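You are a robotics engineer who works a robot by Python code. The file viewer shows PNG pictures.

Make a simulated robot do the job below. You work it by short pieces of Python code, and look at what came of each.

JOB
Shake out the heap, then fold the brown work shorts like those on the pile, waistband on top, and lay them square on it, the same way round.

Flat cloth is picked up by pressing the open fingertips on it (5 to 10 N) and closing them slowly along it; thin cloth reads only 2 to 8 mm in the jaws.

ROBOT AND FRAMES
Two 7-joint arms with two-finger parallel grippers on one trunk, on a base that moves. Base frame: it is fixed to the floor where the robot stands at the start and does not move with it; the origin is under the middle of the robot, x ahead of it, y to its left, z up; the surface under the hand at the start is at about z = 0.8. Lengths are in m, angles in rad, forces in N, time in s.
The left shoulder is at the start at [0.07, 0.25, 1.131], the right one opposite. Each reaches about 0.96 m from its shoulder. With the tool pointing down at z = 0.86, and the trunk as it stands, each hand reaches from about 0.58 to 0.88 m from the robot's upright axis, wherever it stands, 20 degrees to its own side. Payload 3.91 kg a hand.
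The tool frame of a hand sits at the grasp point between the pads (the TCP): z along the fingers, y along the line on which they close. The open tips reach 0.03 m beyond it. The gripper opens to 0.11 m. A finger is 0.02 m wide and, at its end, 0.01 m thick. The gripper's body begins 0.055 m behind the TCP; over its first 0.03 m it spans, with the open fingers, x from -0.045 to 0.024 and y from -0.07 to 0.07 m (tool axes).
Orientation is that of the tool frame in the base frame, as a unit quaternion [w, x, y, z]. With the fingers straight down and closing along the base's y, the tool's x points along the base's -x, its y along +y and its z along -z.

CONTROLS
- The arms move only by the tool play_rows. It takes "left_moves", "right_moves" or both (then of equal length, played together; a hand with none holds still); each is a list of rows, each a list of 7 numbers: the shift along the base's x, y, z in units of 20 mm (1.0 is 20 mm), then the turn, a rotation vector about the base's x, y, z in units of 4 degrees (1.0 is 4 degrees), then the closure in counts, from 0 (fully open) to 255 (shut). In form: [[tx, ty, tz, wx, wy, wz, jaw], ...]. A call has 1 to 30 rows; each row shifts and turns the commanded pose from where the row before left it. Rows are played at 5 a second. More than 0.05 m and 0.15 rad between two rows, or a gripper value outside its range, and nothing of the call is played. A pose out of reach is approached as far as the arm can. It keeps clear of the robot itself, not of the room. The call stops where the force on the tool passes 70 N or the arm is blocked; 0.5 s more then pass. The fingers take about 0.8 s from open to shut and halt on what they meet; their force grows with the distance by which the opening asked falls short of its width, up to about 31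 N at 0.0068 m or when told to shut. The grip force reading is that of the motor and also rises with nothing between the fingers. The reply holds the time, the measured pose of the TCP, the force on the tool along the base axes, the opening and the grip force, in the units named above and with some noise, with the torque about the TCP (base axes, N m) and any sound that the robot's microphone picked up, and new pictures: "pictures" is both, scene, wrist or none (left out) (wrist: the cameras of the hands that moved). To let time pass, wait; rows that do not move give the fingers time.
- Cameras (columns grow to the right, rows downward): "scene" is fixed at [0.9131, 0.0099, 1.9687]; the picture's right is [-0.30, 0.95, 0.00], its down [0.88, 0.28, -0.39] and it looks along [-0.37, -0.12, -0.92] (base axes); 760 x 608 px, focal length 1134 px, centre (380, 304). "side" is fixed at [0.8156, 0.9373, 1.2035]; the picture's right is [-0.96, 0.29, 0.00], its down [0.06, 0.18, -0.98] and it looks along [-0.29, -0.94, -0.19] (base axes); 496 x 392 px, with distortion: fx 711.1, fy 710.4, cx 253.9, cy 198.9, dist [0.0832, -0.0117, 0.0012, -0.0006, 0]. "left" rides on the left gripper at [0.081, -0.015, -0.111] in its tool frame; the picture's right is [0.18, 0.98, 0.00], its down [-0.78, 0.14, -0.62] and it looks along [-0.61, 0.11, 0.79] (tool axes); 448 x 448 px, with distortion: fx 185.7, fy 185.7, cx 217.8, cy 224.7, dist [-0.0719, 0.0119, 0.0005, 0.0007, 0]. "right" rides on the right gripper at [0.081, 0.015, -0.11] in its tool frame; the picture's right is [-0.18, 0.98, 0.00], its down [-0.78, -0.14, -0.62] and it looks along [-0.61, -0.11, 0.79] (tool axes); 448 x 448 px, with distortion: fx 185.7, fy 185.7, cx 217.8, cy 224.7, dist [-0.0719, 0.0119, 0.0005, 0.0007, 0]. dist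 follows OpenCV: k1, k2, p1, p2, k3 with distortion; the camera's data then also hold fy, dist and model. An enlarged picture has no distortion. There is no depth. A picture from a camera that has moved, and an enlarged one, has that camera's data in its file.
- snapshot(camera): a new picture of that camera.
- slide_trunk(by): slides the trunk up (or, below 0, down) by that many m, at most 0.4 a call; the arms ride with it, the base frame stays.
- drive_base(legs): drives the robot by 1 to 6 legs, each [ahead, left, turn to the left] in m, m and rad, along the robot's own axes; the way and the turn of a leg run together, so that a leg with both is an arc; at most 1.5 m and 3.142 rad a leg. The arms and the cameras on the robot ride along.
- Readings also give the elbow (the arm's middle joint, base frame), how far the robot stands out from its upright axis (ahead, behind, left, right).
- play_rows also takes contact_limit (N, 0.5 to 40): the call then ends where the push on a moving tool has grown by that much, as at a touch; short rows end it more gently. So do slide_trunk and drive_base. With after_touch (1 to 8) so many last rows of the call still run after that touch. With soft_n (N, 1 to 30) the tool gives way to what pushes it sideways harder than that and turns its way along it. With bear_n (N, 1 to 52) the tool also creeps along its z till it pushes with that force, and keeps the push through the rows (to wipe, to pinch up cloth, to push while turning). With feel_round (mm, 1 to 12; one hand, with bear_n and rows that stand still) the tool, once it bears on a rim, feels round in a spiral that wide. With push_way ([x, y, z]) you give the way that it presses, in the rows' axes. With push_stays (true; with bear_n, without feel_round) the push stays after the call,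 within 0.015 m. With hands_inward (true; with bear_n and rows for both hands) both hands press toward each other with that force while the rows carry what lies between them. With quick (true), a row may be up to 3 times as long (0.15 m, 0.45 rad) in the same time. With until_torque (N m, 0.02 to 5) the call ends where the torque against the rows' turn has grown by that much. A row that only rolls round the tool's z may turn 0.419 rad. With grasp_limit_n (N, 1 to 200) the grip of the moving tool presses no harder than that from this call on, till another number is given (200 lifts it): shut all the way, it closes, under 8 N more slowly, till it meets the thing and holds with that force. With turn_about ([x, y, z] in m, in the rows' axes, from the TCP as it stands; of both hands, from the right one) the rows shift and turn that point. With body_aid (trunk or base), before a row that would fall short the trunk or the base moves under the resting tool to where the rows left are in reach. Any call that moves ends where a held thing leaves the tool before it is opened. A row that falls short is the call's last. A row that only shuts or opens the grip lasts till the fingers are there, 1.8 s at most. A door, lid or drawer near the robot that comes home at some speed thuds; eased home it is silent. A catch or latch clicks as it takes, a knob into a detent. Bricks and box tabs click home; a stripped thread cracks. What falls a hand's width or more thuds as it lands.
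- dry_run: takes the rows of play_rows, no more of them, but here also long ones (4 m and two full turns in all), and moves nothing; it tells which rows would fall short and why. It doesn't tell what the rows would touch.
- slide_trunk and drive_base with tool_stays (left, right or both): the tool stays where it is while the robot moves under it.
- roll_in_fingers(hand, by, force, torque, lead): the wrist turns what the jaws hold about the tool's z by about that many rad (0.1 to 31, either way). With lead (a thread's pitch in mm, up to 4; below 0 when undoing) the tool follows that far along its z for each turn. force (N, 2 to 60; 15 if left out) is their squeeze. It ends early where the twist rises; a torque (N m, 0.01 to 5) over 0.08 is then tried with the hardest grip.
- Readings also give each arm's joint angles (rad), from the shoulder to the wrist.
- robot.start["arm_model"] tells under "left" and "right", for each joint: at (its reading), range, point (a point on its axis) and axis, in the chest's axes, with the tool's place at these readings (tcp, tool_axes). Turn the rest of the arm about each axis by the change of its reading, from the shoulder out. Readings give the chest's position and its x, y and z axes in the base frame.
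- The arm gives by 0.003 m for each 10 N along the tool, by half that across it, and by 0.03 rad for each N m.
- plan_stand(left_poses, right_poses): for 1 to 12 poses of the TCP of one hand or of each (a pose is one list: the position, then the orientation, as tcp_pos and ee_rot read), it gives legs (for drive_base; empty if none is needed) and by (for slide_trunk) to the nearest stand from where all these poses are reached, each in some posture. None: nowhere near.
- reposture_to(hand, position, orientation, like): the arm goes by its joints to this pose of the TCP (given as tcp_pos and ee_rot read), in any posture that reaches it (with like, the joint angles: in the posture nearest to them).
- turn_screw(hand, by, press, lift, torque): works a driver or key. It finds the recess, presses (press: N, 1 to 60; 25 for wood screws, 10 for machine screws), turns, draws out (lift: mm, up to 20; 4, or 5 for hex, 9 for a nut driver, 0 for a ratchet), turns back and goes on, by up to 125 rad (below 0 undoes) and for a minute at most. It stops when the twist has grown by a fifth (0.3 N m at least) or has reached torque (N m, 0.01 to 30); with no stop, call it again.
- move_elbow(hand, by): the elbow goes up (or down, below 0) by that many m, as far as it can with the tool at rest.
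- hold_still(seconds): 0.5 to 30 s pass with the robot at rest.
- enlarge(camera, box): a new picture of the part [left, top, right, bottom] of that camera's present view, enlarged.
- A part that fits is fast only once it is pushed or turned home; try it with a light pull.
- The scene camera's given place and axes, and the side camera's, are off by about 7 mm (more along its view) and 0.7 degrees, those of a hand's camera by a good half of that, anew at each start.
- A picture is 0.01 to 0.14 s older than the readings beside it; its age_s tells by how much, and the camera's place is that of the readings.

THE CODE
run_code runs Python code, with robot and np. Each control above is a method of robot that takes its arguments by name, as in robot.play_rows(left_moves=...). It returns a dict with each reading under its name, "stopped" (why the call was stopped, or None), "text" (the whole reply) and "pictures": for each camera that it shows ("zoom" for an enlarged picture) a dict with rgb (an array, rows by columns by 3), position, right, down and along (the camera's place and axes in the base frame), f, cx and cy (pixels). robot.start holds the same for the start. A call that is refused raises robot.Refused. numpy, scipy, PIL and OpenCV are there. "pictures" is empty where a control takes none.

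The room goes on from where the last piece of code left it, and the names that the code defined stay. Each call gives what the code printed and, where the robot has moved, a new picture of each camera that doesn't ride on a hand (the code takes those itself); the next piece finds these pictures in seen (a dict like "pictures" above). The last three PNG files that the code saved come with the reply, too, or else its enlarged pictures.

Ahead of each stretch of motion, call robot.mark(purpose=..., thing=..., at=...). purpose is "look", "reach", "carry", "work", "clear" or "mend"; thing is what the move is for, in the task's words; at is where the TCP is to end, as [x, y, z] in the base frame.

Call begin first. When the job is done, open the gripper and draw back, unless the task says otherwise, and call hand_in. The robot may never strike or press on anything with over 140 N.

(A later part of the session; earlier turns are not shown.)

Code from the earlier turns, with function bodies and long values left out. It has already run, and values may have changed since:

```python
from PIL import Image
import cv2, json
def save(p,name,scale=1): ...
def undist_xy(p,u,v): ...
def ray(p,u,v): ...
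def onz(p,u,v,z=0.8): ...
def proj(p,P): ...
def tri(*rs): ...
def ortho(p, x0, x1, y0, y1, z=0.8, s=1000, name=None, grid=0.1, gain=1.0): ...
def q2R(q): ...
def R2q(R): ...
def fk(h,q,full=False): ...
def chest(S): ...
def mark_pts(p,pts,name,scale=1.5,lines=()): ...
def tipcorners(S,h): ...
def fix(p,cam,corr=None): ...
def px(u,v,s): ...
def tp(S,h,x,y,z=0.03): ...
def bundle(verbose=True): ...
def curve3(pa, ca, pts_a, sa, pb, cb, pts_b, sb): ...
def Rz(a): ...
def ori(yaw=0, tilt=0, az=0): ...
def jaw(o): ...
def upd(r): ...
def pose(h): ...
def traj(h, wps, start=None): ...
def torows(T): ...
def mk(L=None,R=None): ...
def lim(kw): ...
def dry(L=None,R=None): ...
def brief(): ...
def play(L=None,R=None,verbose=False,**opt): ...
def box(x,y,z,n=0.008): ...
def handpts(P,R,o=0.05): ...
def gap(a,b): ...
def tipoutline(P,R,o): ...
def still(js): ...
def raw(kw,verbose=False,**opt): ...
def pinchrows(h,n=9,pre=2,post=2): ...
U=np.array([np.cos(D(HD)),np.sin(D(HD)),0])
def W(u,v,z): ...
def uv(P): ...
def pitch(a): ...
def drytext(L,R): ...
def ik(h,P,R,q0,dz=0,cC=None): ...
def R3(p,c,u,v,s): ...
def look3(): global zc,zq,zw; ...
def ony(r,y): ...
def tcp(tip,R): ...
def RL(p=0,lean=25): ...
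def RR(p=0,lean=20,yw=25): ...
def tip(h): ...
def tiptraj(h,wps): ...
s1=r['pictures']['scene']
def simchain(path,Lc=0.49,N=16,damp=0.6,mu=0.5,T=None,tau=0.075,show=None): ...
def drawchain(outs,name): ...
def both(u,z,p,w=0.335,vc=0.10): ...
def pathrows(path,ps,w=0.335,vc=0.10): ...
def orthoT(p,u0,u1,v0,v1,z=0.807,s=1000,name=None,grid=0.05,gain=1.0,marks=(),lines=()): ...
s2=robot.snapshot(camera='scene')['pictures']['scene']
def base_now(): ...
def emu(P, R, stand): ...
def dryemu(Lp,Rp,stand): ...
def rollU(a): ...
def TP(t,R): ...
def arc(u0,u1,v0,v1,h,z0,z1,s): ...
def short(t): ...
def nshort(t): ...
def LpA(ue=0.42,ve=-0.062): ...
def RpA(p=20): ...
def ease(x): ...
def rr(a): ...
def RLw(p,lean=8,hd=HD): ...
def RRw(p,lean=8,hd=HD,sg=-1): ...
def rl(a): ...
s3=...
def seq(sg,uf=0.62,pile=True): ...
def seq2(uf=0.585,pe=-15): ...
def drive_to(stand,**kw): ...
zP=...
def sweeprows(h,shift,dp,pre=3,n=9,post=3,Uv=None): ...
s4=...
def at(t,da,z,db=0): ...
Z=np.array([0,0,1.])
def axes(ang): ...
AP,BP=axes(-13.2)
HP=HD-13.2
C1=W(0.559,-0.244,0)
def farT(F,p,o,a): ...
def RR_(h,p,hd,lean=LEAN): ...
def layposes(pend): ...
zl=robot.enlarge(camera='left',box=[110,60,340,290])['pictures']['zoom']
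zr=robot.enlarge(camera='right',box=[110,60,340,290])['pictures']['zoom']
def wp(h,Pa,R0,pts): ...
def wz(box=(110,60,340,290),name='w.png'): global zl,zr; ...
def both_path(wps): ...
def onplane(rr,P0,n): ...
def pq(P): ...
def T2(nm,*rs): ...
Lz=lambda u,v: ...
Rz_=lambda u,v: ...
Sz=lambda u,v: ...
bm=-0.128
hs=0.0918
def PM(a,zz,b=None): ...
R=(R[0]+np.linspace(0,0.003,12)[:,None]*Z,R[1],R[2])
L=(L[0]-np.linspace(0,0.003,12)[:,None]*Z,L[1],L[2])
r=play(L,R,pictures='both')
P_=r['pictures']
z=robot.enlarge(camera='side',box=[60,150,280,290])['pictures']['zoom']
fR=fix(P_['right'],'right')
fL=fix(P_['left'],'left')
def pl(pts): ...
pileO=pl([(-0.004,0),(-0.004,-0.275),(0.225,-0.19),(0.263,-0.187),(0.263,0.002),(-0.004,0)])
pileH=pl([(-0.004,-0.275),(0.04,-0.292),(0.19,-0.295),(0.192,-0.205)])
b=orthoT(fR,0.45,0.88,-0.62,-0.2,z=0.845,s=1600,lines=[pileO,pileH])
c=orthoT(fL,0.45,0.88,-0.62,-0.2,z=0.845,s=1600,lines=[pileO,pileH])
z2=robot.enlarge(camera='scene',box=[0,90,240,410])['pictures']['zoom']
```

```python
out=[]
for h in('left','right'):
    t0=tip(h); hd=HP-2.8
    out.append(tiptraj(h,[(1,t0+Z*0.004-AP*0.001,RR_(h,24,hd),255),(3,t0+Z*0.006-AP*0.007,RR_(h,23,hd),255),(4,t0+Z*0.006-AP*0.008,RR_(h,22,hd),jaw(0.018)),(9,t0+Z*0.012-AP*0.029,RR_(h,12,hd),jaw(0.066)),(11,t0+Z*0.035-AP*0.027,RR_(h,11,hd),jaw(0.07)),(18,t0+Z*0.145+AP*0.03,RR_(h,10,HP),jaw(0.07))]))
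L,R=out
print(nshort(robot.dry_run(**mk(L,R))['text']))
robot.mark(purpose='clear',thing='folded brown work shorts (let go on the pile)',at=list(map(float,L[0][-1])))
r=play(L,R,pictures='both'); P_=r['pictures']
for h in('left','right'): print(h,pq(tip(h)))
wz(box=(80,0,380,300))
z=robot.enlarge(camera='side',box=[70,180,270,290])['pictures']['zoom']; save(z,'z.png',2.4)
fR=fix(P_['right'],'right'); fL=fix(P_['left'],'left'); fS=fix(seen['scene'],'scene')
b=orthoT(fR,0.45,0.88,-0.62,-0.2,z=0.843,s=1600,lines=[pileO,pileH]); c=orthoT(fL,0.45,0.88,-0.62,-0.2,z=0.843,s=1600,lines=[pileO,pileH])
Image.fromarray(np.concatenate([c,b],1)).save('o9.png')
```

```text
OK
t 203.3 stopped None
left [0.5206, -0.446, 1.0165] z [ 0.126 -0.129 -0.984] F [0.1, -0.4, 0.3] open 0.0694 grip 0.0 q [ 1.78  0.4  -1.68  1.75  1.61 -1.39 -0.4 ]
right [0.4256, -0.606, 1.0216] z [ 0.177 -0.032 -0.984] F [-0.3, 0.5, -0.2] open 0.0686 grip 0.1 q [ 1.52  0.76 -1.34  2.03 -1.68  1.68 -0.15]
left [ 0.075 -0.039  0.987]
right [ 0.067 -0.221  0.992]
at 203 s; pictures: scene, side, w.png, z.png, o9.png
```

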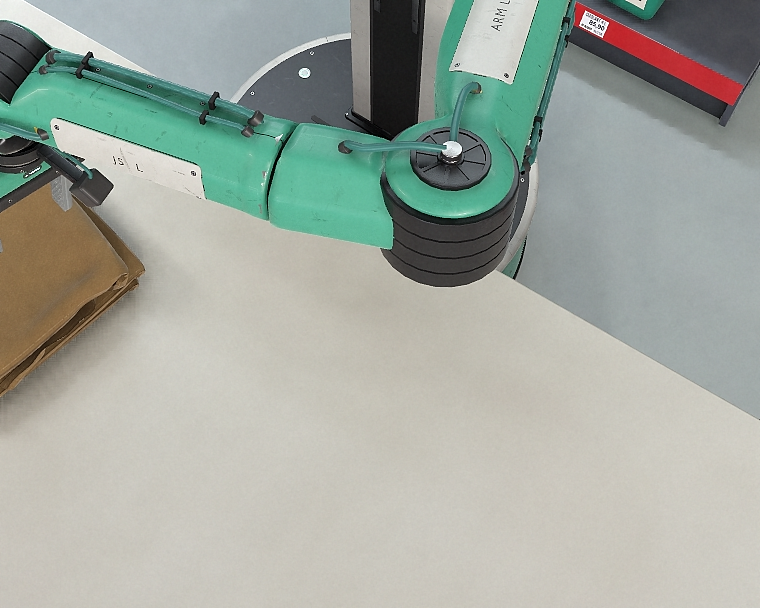

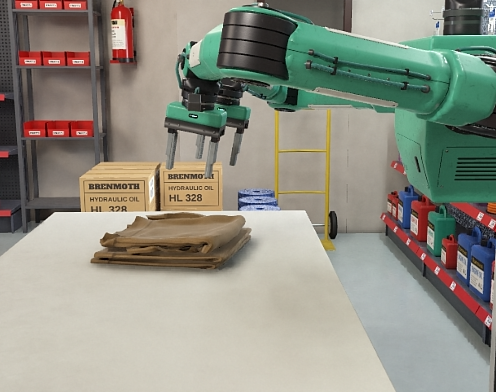

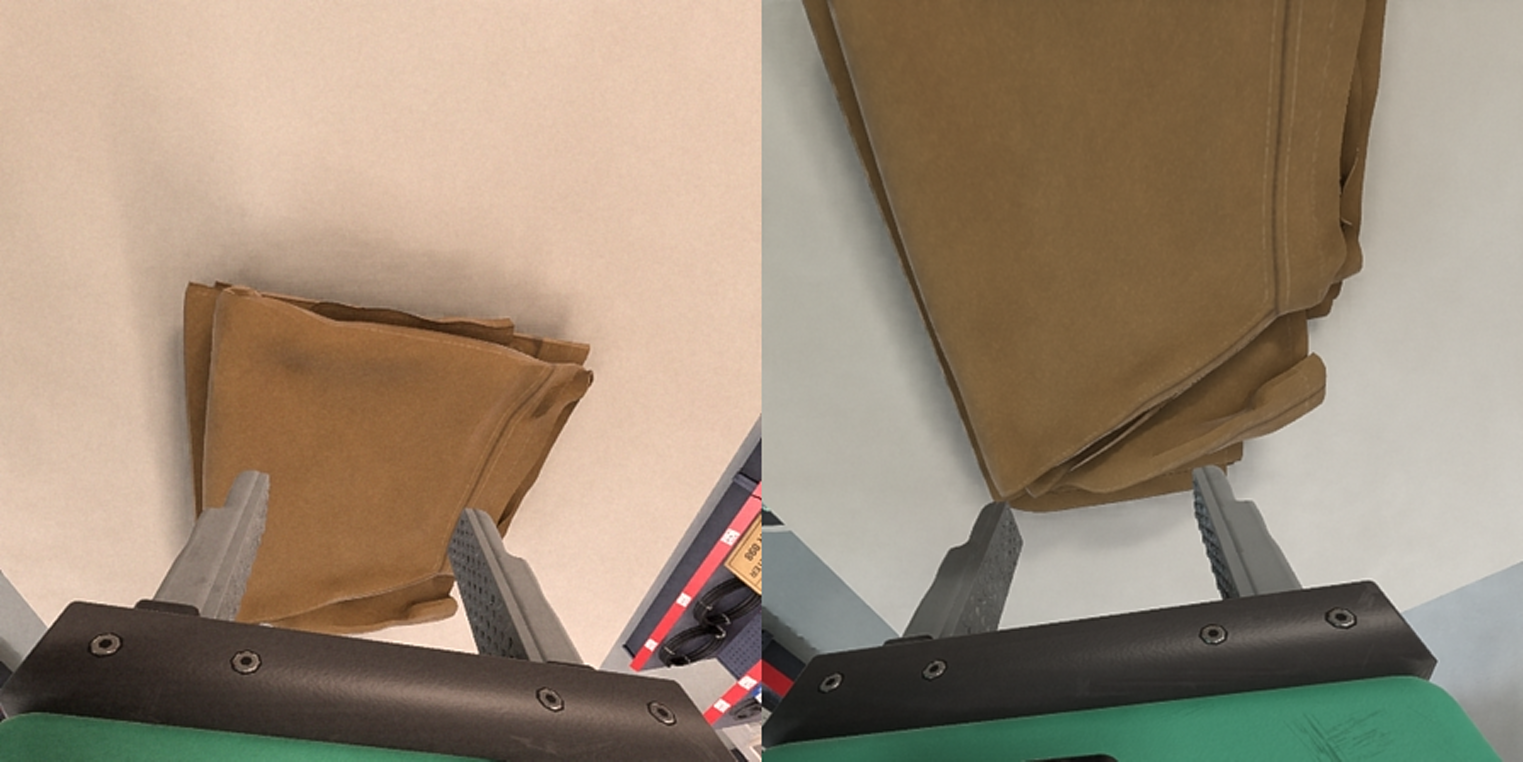

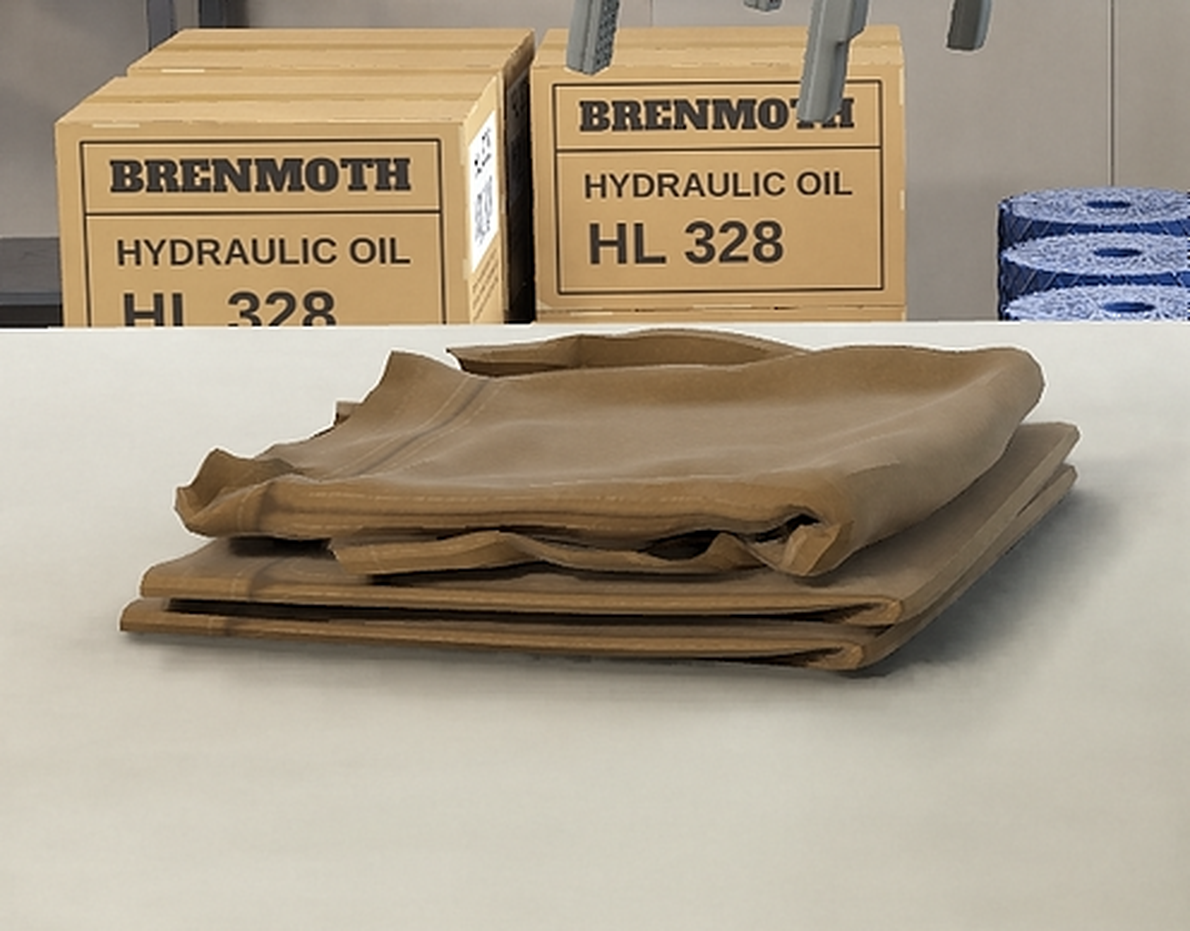

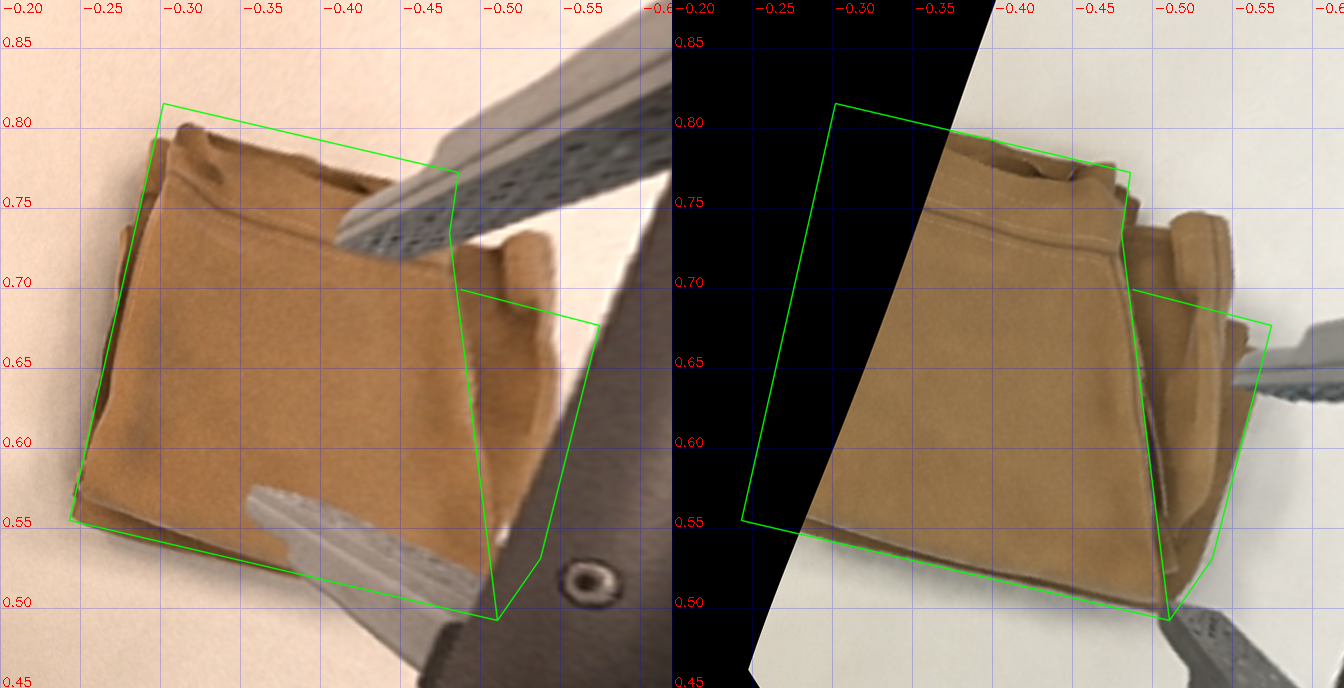

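```python
zr1=robot.enlarge(camera='right',box=[195,95,315,215])['pictures']['zoom']; save(zr1,'a.png',2.2)
zl1=robot.enlarge(camera='left',box=[190,190,280,260])['pictures']['zoom']; save(zl1,'b.png',2.2)
zs1=robot.enlarge(camera='side',box=[120,200,250,250])['pictures']['zoom']; save(zs1,'c.png',2.6)
```

```text
at 203 s; pictures: a.png, b.png, c.png
```

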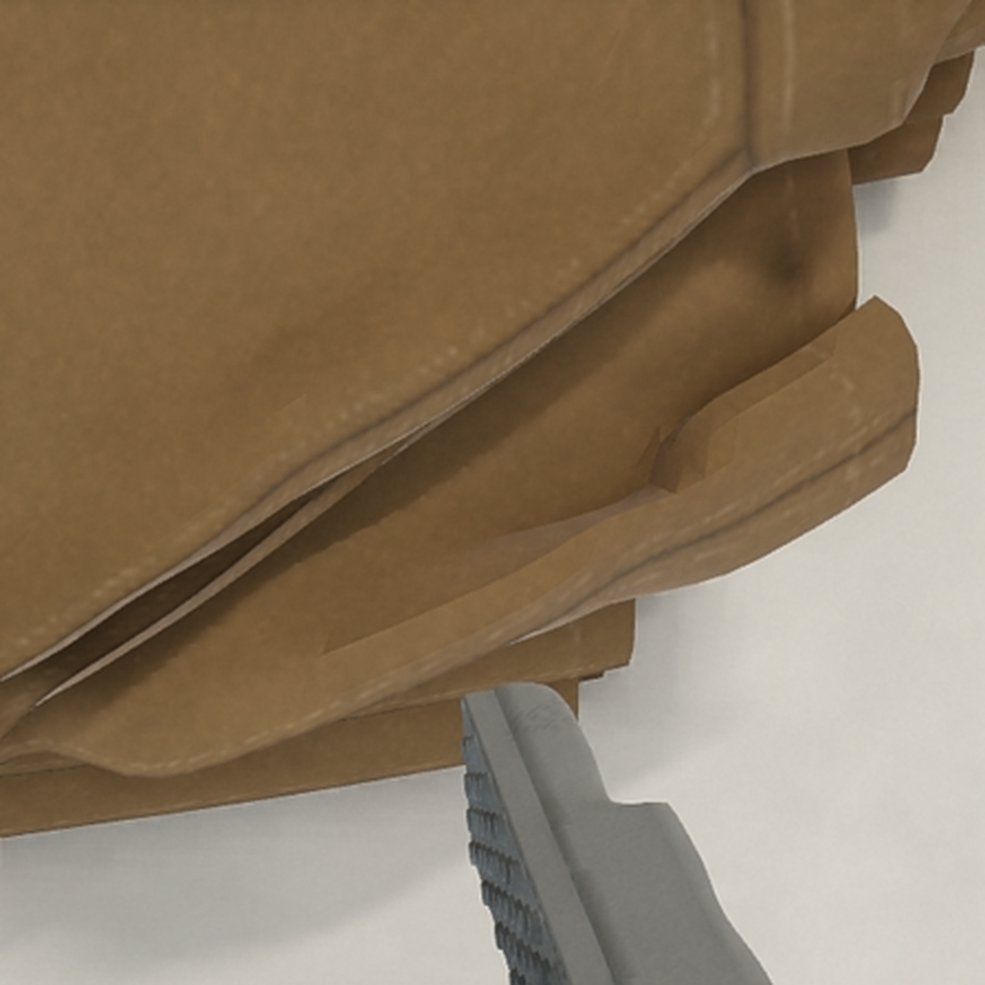

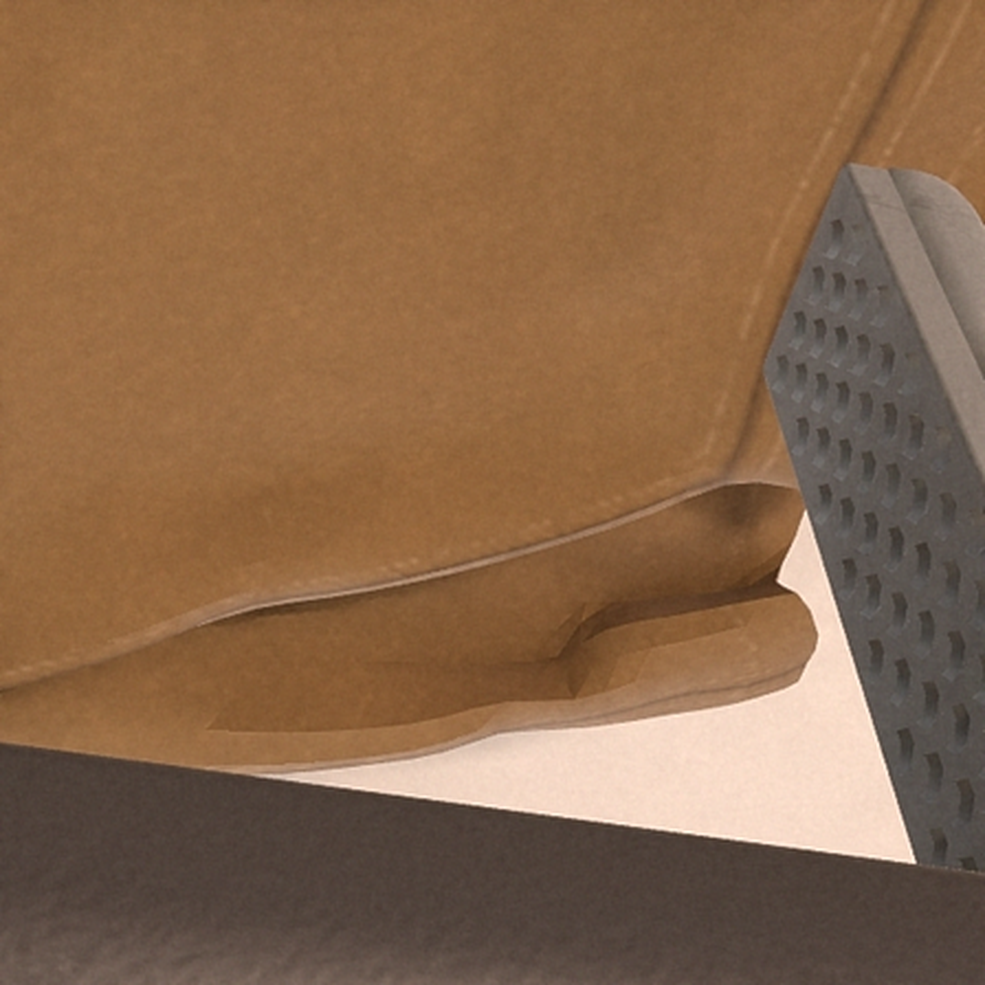

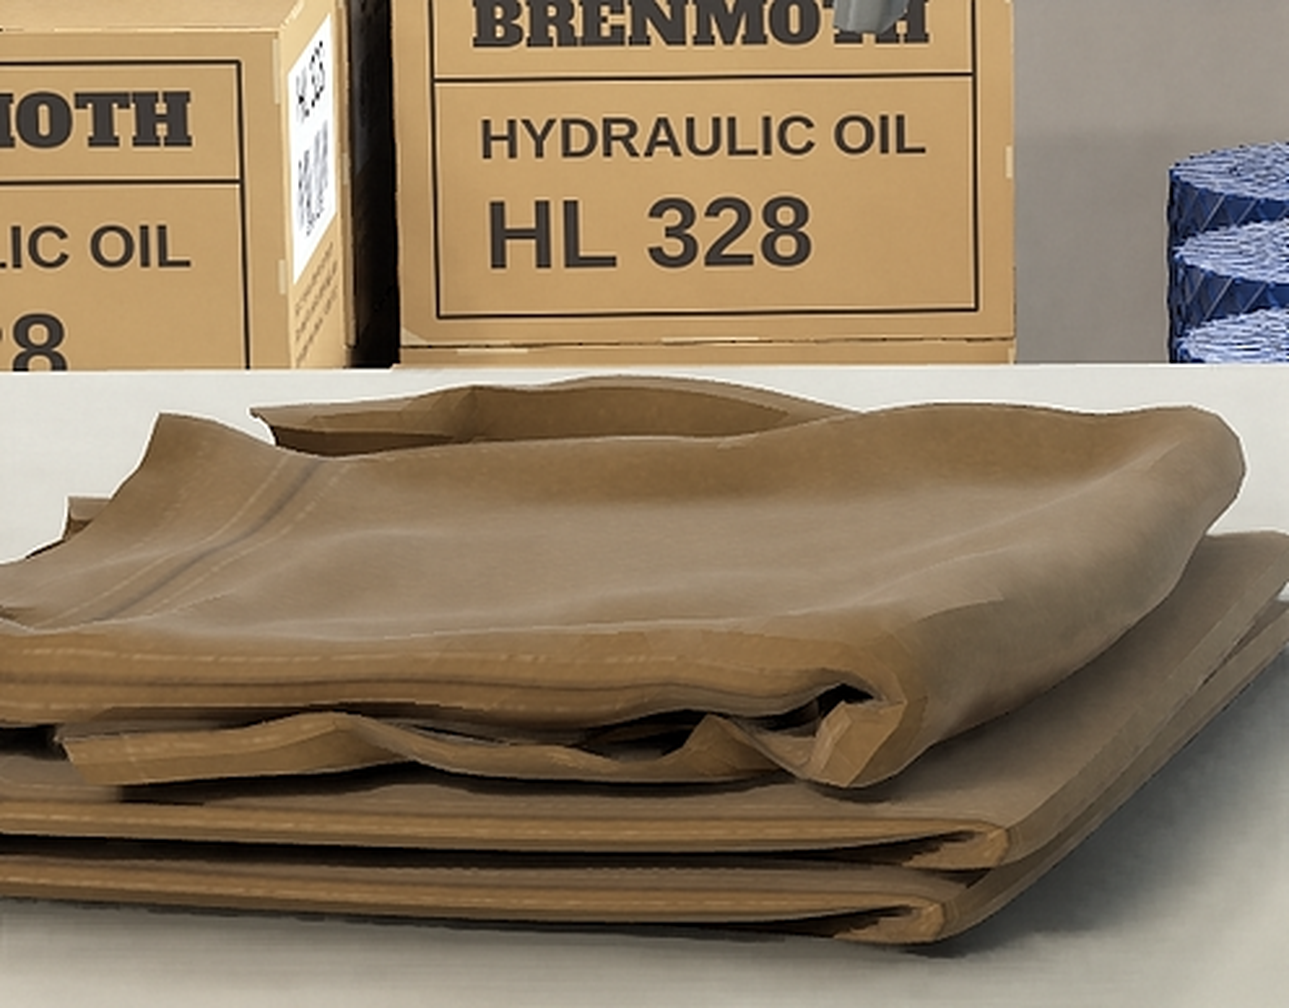

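```python
a_=lambda u,v:R3(zr1,'right',u,v,2.2); b_=lambda u,v:R3(zl1,'left',u,v,2.2); c_=lambda u,v:R3(zs1,'side',u,v,2.6)
T2('pleat tip',a_(877,297),c_(252,409)); T2('pleat tip L',a_(877,297),b_(790,585))
T2('pleat start',a_(672,490),b_(574,697)); T2('pleat start S',a_(672,490),c_(478,388))
T2('pleat root',a_(655,470),b_(560,657))
T2('outer corner',a_(908,468),b_(800,683))
T2('ridge start',a_(328,655),b_(215,727))
T2('dimple',a_(788,268),b_(742,512))
T2('waist seam right',a_(752,168),b_(728,480),c_(300,455))
T2('hem under waist',a_(857,305),b_(778,580))
Lz=lambda u,v:R3(zl,'left',u,v,1.7); Rz_=lambda u,v:R3(zr,'right',u-762,v,1.7); Sz=lambda u,v:R3(z,'side',u,v,2.4)
T2('fold right end',Rz_(996,494),Sz(1042,375)); T2('fold left end',Lz(222,290),Sz(850,525)); T2('waist left',Lz(592,377),Sz(178,492)); T2('waist right top',Rz_(1338,280),Sz(391,352)); T2('waist right low',Rz_(1360,270),Sz(338,405))
T2('pile NL',Lz(189,283),Sz(900,600)); T2('pile waist left',Lz(588,346),Sz(142,577)); T2('pile NR',Rz_(1003,505),Sz(1078,427))
print(pq(fR['position']),pq(fL['position']),pq(fix(z,'side')['position']))
```

```text
pleat tip [ 0.232 -0.215  0.86 ] [0.003 0.003]
pleat tip L [ 0.228 -0.217  0.851] [0.005 0.005]
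pleat start [ 0.186 -0.242  0.858] [0.004 0.004]
pleat start S [ 0.188 -0.24   0.863] [0. 0.]
pleat root [ 0.185 -0.24   0.85 ] [0.004 0.004]
outer corner [ 0.245 -0.253  0.844] [0.003 0.003]
ridge start [ 0.116 -0.262  0.849] [0.003 0.003]
dimple [ 0.22  -0.211  0.836] [0.004 0.004]
waist seam right [ 0.207 -0.189  0.853] [0.001 0.007 0.008]
hem under waist [ 0.227 -0.218  0.848] [0.005 0.005]
fold right end [ 0.006 -0.259  0.852] [0.002 0.002]
fold left end [0.017 0.    0.855] [0.001 0.001]
waist left [ 0.255 -0.012  0.849] [0.005 0.005]
waist right top [ 0.241 -0.177  0.865] [0.003 0.003]
waist right low [ 0.265 -0.177  0.845] [0.001 0.001]
pile NL [-0.    -0.003  0.83 ] [0.003 0.003]
pile waist left [0.263 0.001 0.821] [0.006 0.006]
pile NR [-0.    -0.279  0.826] [0.001 0.001]
[ 0.059 -0.157  1.14 ] [0.034 0.044 1.113] [-0.327  1.319  1.2  ]
at 203 s; pictures: none, as the robot has not moved
```

```python
def ispic(x): return isinstance(x,dict) and 'rgb' in x
for k,v in list(globals().items()):
    if ispic(v): print(k,np.asarray(v['rgb']).shape,np.round(uv(v['position']),2))
    elif isinstance(v,dict) and any(ispic(x) for x in v.values()): print(k,{kk:np.round(uv(x['position']),2).tolist() for kk,x in v.items() if ispic(x)})
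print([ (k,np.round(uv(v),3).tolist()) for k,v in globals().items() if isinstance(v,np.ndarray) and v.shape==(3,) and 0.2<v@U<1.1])
```

```text
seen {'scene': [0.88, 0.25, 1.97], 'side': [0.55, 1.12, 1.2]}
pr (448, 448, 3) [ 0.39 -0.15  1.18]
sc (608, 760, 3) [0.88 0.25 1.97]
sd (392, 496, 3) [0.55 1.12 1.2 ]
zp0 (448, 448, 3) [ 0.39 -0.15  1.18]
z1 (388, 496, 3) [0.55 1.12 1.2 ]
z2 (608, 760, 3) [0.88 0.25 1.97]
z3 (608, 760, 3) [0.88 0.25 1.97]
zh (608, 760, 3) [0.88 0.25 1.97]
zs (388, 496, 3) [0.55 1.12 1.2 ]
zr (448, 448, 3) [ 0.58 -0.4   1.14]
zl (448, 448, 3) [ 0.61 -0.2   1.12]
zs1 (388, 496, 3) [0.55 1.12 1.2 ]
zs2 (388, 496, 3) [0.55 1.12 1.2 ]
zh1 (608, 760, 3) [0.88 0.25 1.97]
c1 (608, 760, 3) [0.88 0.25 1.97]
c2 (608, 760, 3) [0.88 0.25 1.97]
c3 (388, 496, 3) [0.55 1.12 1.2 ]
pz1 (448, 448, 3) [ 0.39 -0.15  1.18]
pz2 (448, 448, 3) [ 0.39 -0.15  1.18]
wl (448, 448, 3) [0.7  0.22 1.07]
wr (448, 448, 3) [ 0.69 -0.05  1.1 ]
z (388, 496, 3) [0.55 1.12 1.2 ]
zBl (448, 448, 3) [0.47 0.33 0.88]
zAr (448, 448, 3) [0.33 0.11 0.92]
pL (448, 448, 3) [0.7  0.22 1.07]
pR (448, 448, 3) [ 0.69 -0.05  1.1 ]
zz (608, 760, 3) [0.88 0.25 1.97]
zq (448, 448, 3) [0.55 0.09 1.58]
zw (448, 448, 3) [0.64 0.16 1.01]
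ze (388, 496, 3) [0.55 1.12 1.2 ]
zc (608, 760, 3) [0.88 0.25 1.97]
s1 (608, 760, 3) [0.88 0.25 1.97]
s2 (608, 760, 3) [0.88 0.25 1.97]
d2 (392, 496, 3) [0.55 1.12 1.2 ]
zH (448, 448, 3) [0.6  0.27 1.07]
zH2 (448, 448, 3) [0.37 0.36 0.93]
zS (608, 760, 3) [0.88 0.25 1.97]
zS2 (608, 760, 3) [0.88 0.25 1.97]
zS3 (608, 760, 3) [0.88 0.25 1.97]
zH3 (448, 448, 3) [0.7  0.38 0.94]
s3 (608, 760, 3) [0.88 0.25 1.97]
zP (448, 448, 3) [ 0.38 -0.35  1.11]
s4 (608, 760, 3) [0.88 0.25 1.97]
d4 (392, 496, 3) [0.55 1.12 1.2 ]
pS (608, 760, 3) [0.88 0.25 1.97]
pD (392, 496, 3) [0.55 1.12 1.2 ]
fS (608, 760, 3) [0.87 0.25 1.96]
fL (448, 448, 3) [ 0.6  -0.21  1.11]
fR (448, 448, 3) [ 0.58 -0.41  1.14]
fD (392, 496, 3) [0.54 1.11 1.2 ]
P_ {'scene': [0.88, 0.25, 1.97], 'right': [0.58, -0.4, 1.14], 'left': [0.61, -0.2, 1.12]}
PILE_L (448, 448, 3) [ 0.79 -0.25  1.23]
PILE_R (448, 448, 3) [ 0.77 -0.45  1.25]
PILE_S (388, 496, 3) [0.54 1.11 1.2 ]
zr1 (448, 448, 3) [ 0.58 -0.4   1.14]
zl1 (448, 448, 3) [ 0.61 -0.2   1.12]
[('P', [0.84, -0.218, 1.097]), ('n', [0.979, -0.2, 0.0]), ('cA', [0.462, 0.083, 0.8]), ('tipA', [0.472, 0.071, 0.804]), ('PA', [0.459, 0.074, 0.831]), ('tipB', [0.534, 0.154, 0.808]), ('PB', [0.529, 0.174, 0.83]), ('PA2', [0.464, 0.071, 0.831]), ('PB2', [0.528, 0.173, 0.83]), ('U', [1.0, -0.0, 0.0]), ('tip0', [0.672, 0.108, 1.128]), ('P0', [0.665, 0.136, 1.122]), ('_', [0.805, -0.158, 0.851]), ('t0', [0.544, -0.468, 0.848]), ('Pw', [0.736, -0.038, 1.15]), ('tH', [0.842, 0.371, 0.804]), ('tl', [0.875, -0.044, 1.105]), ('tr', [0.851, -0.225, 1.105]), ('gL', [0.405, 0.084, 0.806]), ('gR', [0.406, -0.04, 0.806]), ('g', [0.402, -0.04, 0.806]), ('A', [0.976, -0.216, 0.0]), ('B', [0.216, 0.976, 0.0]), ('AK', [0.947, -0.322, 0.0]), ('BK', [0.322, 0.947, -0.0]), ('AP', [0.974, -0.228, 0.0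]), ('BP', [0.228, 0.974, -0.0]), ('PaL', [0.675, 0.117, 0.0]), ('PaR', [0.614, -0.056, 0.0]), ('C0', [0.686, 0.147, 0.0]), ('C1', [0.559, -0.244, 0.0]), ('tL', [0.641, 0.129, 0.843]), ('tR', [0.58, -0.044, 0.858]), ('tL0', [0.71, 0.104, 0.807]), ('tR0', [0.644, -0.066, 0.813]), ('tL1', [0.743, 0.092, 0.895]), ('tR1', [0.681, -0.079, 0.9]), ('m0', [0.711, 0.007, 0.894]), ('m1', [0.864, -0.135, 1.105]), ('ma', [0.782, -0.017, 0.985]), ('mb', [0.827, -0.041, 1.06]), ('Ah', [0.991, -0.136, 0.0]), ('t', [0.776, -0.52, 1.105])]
at 203 s; pictures: none, as the robot has not moved
```

```python
ims=[orthoT(fix(p,'scene'),0.33,0.98,-0.25,0.42,z=0.808,s=750) for p in(s1,s2,s3,s4)]
Image.fromarray(np.concatenate([np.concatenate(ims[:2],1),np.concatenate(ims[2:],1)],0)).save('o10.png')
save(zP,'zp.png',2)
```

```text
at 203 s; pictures: o10.png, zp.png
```

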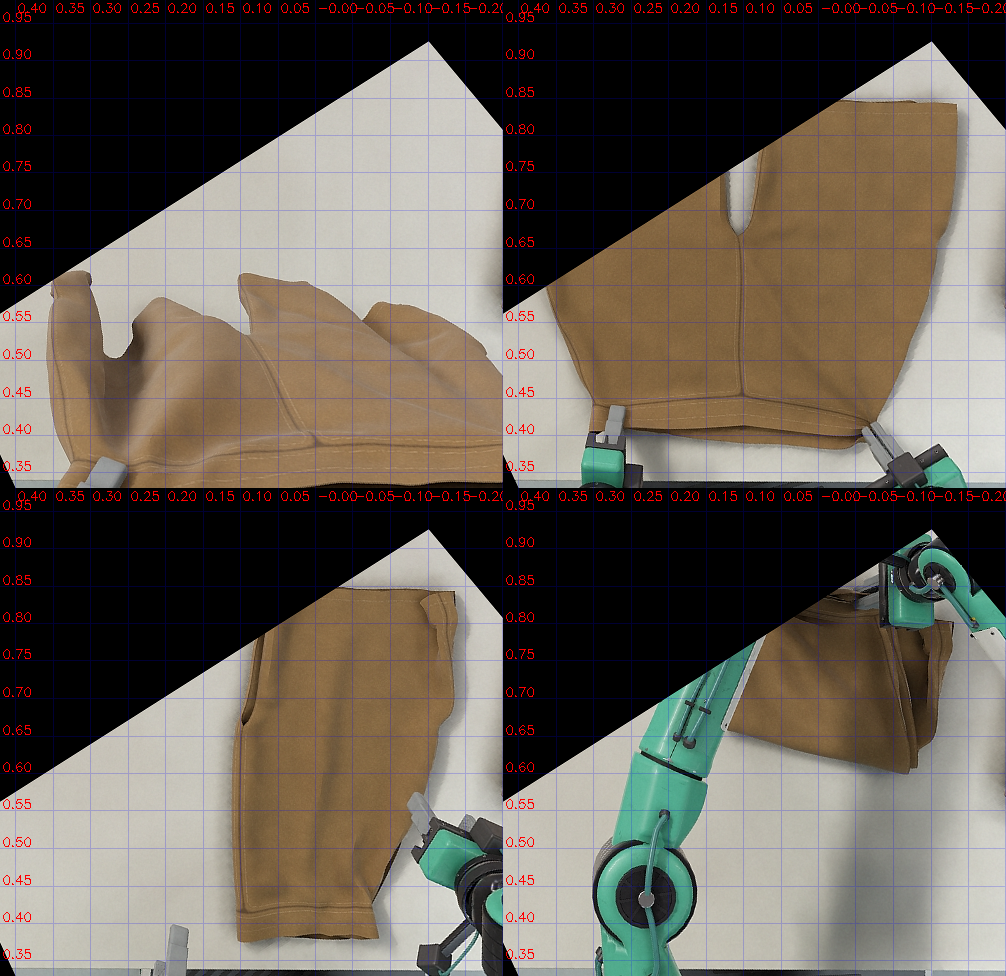

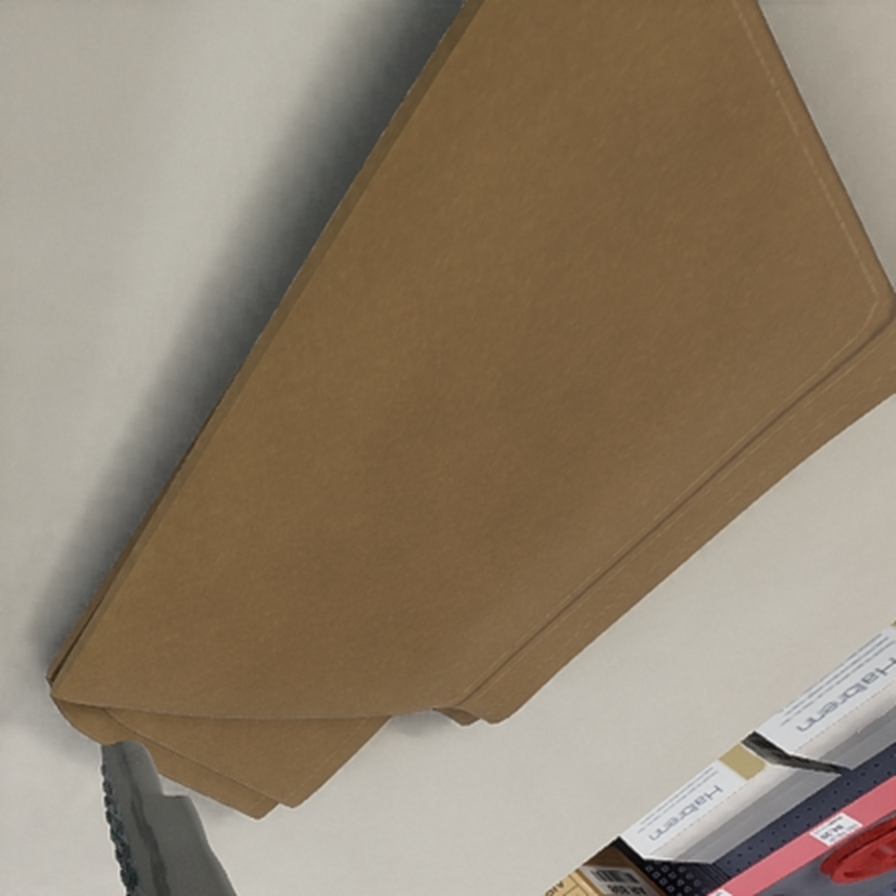

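```python
RH=ori(HP,0,0); RG=lambda lam,yaw=0: ori(HP+yaw,lam,HP+yaw+90)
print(np.round(np.array([AP,BP,Z])@RH,2)); print(np.round(np.array([AP,BP,Z])@RG(48),2))
def PP_(a,b,zz): return C1+AP*a+BP*b+Z*zz
L=tiptraj('left',[(9,PP_(0.2,-0.062,0.945),ori(HP-28,3,HP),None),(15,PP_(0.238,-0.072,0.89),RH,jaw(0.07))])
R=tiptraj('right',[(9,PP_(0.07,-0.30,0.95),ori(HP-33,30,HP+85),jaw(0.055)),(15,PP_(0.075,-0.315,0.875),RG(48),jaw(0.045))])
dry(L,R)
print([round(gap(handpts(L[0][i],L[1][i],0.07),handpts(R[0][i],R[1][i],0.06)),3) for i in range(0,16,2)])
for lam in(40,48,55):
    Rr=[TP(PP_(0.075,-0.315,0.875),RG(lam)),TP(PP_(0.075,-0.255,0.832),RG(lam)),TP(PP_(0.03,-0.265,0.835),RG(lam,-9))]
    b0,h0=base_now(); now=(uv(b0)[0],uv(b0)[1],h0,0)
    print(lam,nshort(dryemu(None,Rr,now)),handpts(*Rr[1],0.04)[:,2].min())
```

```text
[[-1. -0.  0.]
 [ 0.  1.  0.]
 [ 0.  0. -1.]]
[[-1.   -0.    0.  ]
 [ 0.    0.67  0.74]
 [-0.    0.74 -0.67]]
{'left_moves': (15, np.float64(0.0188), np.float64(0.121)), 'right_moves': (15, np.float64(0.0167), np.float64(0.118))}
every row is in reach
[np.float64(0.05), np.float64(0.08), np.float64(0.103), np.float64(0.137), np.float64(0.157), np.float64(0.171), np.float64(0.18), np.float64(0.193)]
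40 OK 0.8095024336609711
48 OK 0.8059899311082912
55 OK 0.8033296784498852
at 203 s; pictures: scene, side
```

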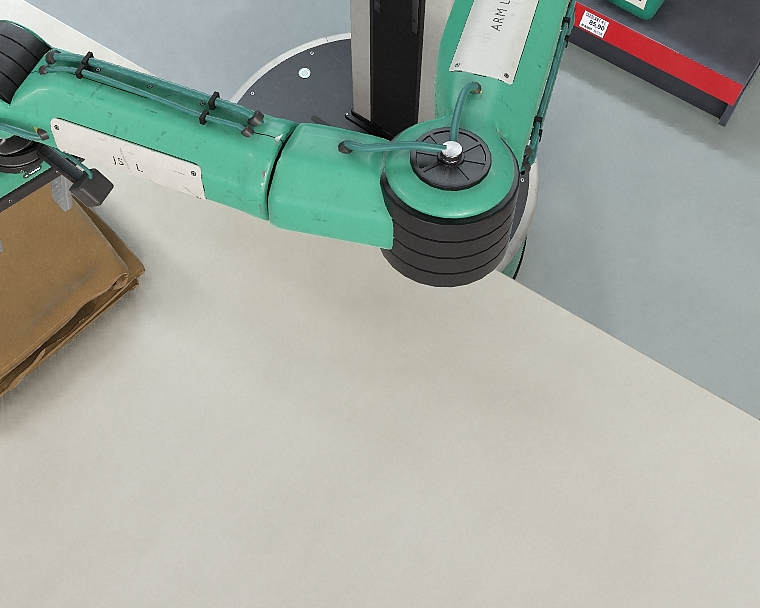

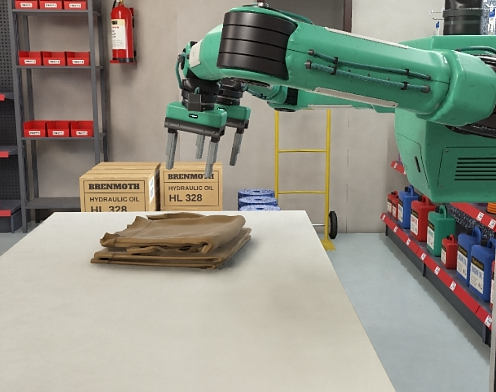

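```python
robot.mark(purpose='mend',thing="brown work shorts (square the legs' outer edge with the pile)",at=list(map(float,R[0][-1])))
r=play(L,R,pictures='both'); P_=r['pictures']
for h in('left','right'): print(h,pq(tip(h)))
zl=robot.enlarge(camera='left',box=[60,0,400,340])['pictures']['zoom']; save(zl,'a.png',2)
zr=robot.enlarge(camera='right',box=[150,60,400,310])['pictures']['zoom']; save(zr,'b.png',2.2)
z=robot.enlarge(camera='side',box=[70,170,270,290])['pictures']['zoom']; save(z,'z.png',2.4)
```

```text
t 206.8 stopped None
left [0.653, -0.5566, 0.9198] z [-0.001  0.002 -1.   ] F [0.1, -0.4, 0.2] open 0.0694 grip 0.0 q [ 1.59 -0.06 -1.75  0.77  1.71 -1.45  0.64]
right [0.383, -0.7134, 0.8952] z [ 0.357  0.654 -0.667] F [-2.4, -1.7, 0.3] open 0.0466 grip 0.0 q [ 0.96  1.24 -1.18  1.91 -1.11  0.9  -2.62]
left [ 0.238 -0.072  0.89 ]
right [ 0.075 -0.315  0.875]
at 207 s; pictures: scene, side, a.png, b.png, z.png
```

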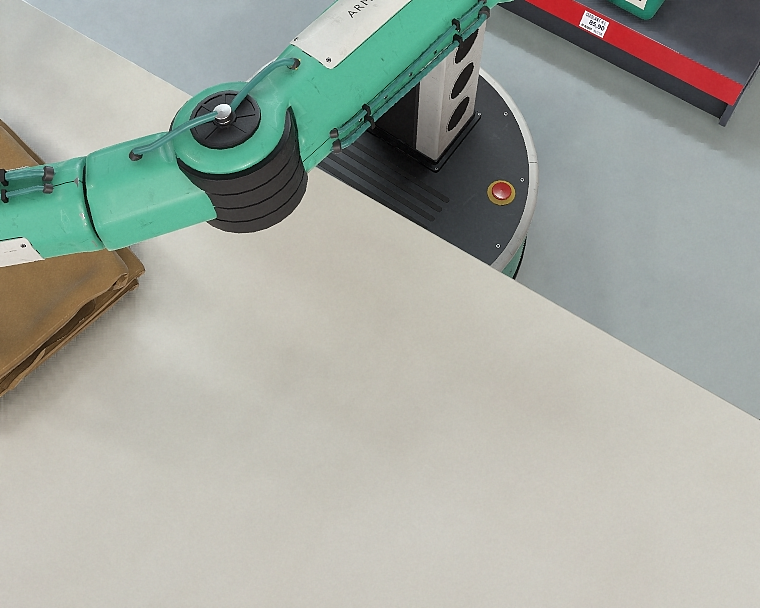

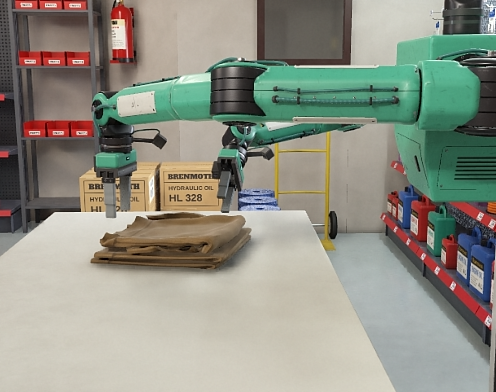

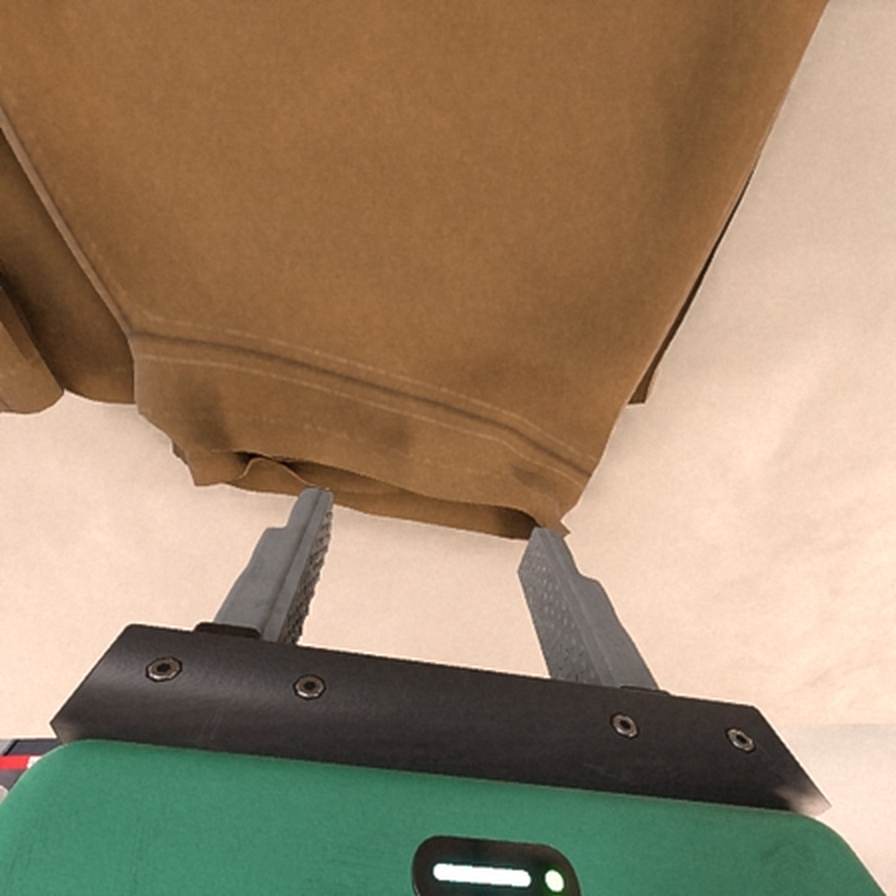

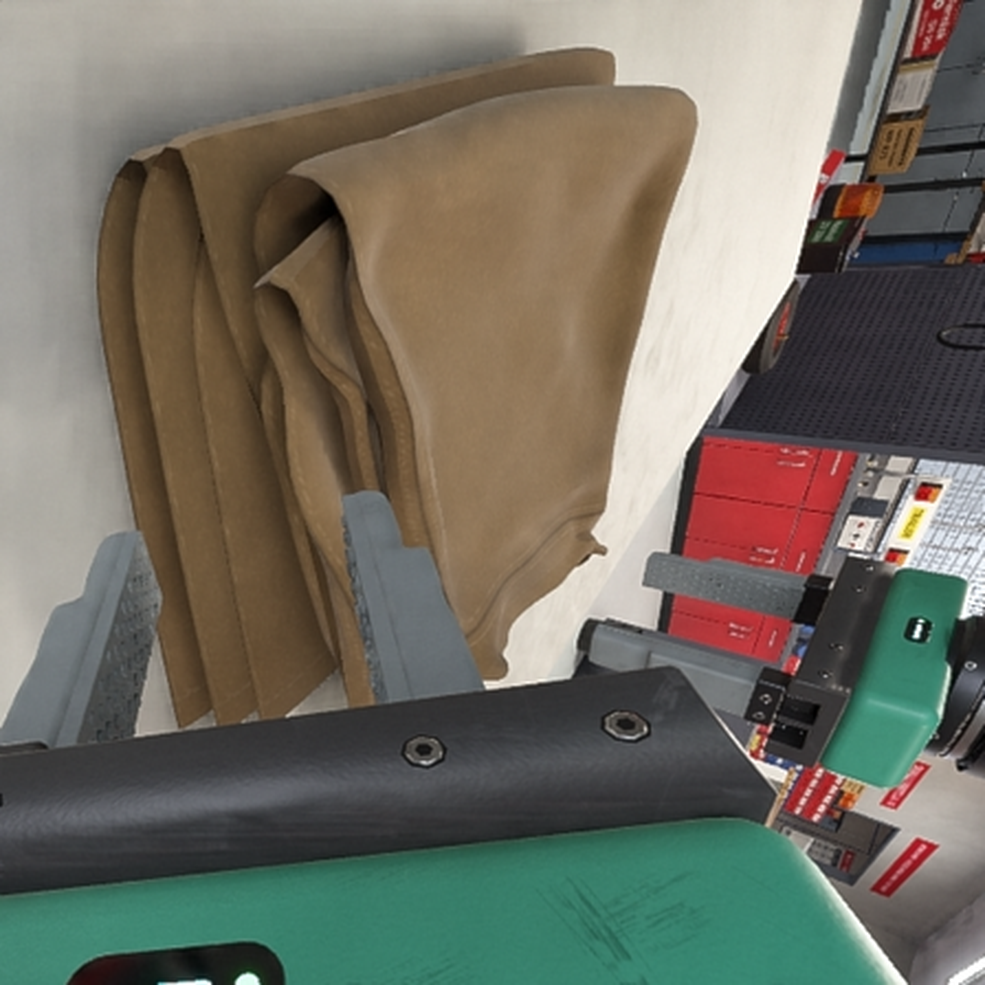

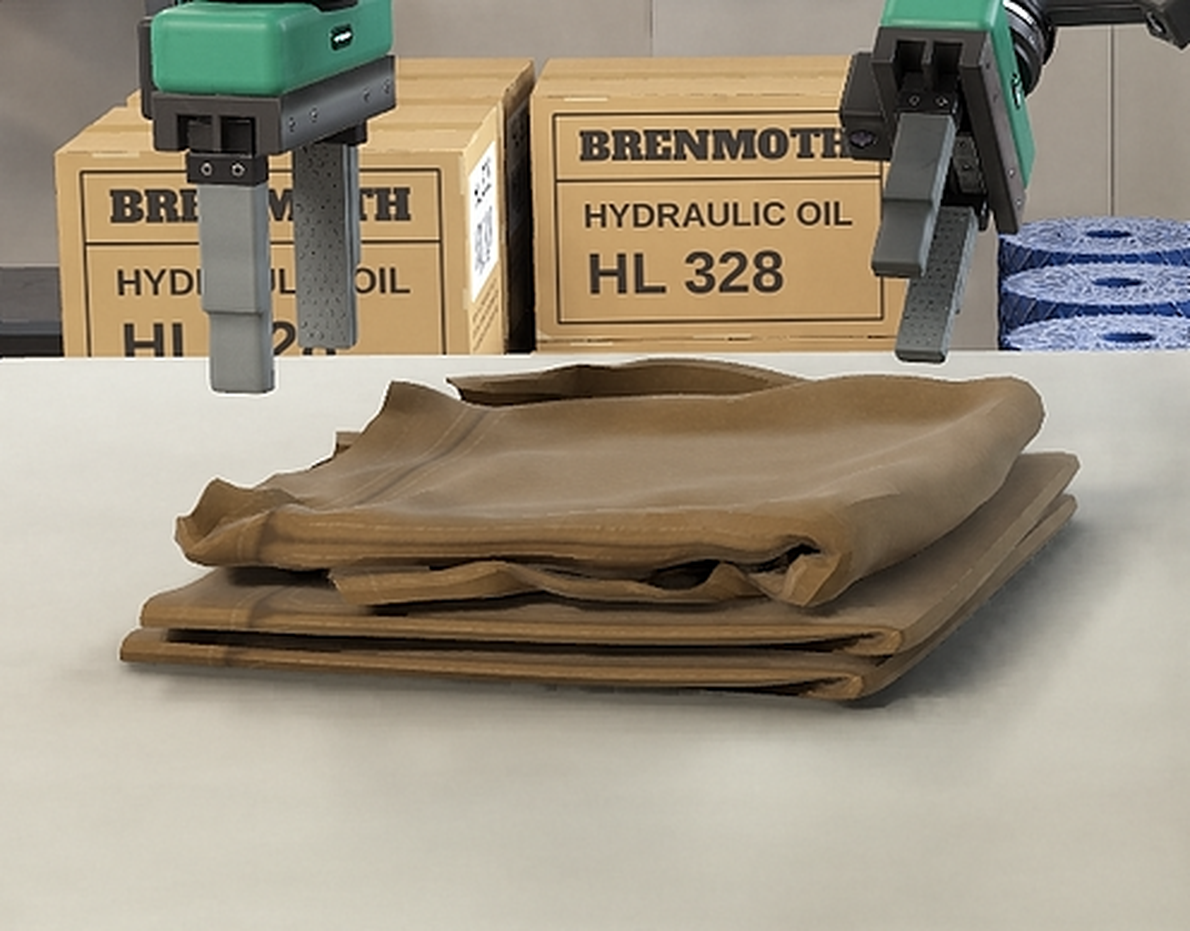

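```python
zr2=robot.enlarge(camera='right',box=[185,90,290,245])['pictures']['zoom']; print(np.asarray(zr2['rgb']).shape)
im=cv2.resize(np.asarray(zr2['rgb']).astype('uint8'),None,fx=2.5,fy=2.5,interpolation=cv2.INTER_CUBIC); im=np.clip((im.astype(float)-30)*1.6,0,255).astype('uint8')
Image.fromarray(im).save('a.png'); print(pq(fix(zr2,'right')['position']))
fL=fix(P_['left'],'left')
ln=[pileO,pileH,pl([(0.228,-0.03),(0.248,-0.03)]),pl([(0.228,-0.112),(0.248,-0.112)])]
orthoT(fL,0.58,0.86,-0.6,-0.22,z=0.845,s=2400,lines=ln,name='b.png');
```

```text
(448, 448, 3)
[-0.002 -0.411  0.983]
at 207 s; pictures: a.png, b.png
```

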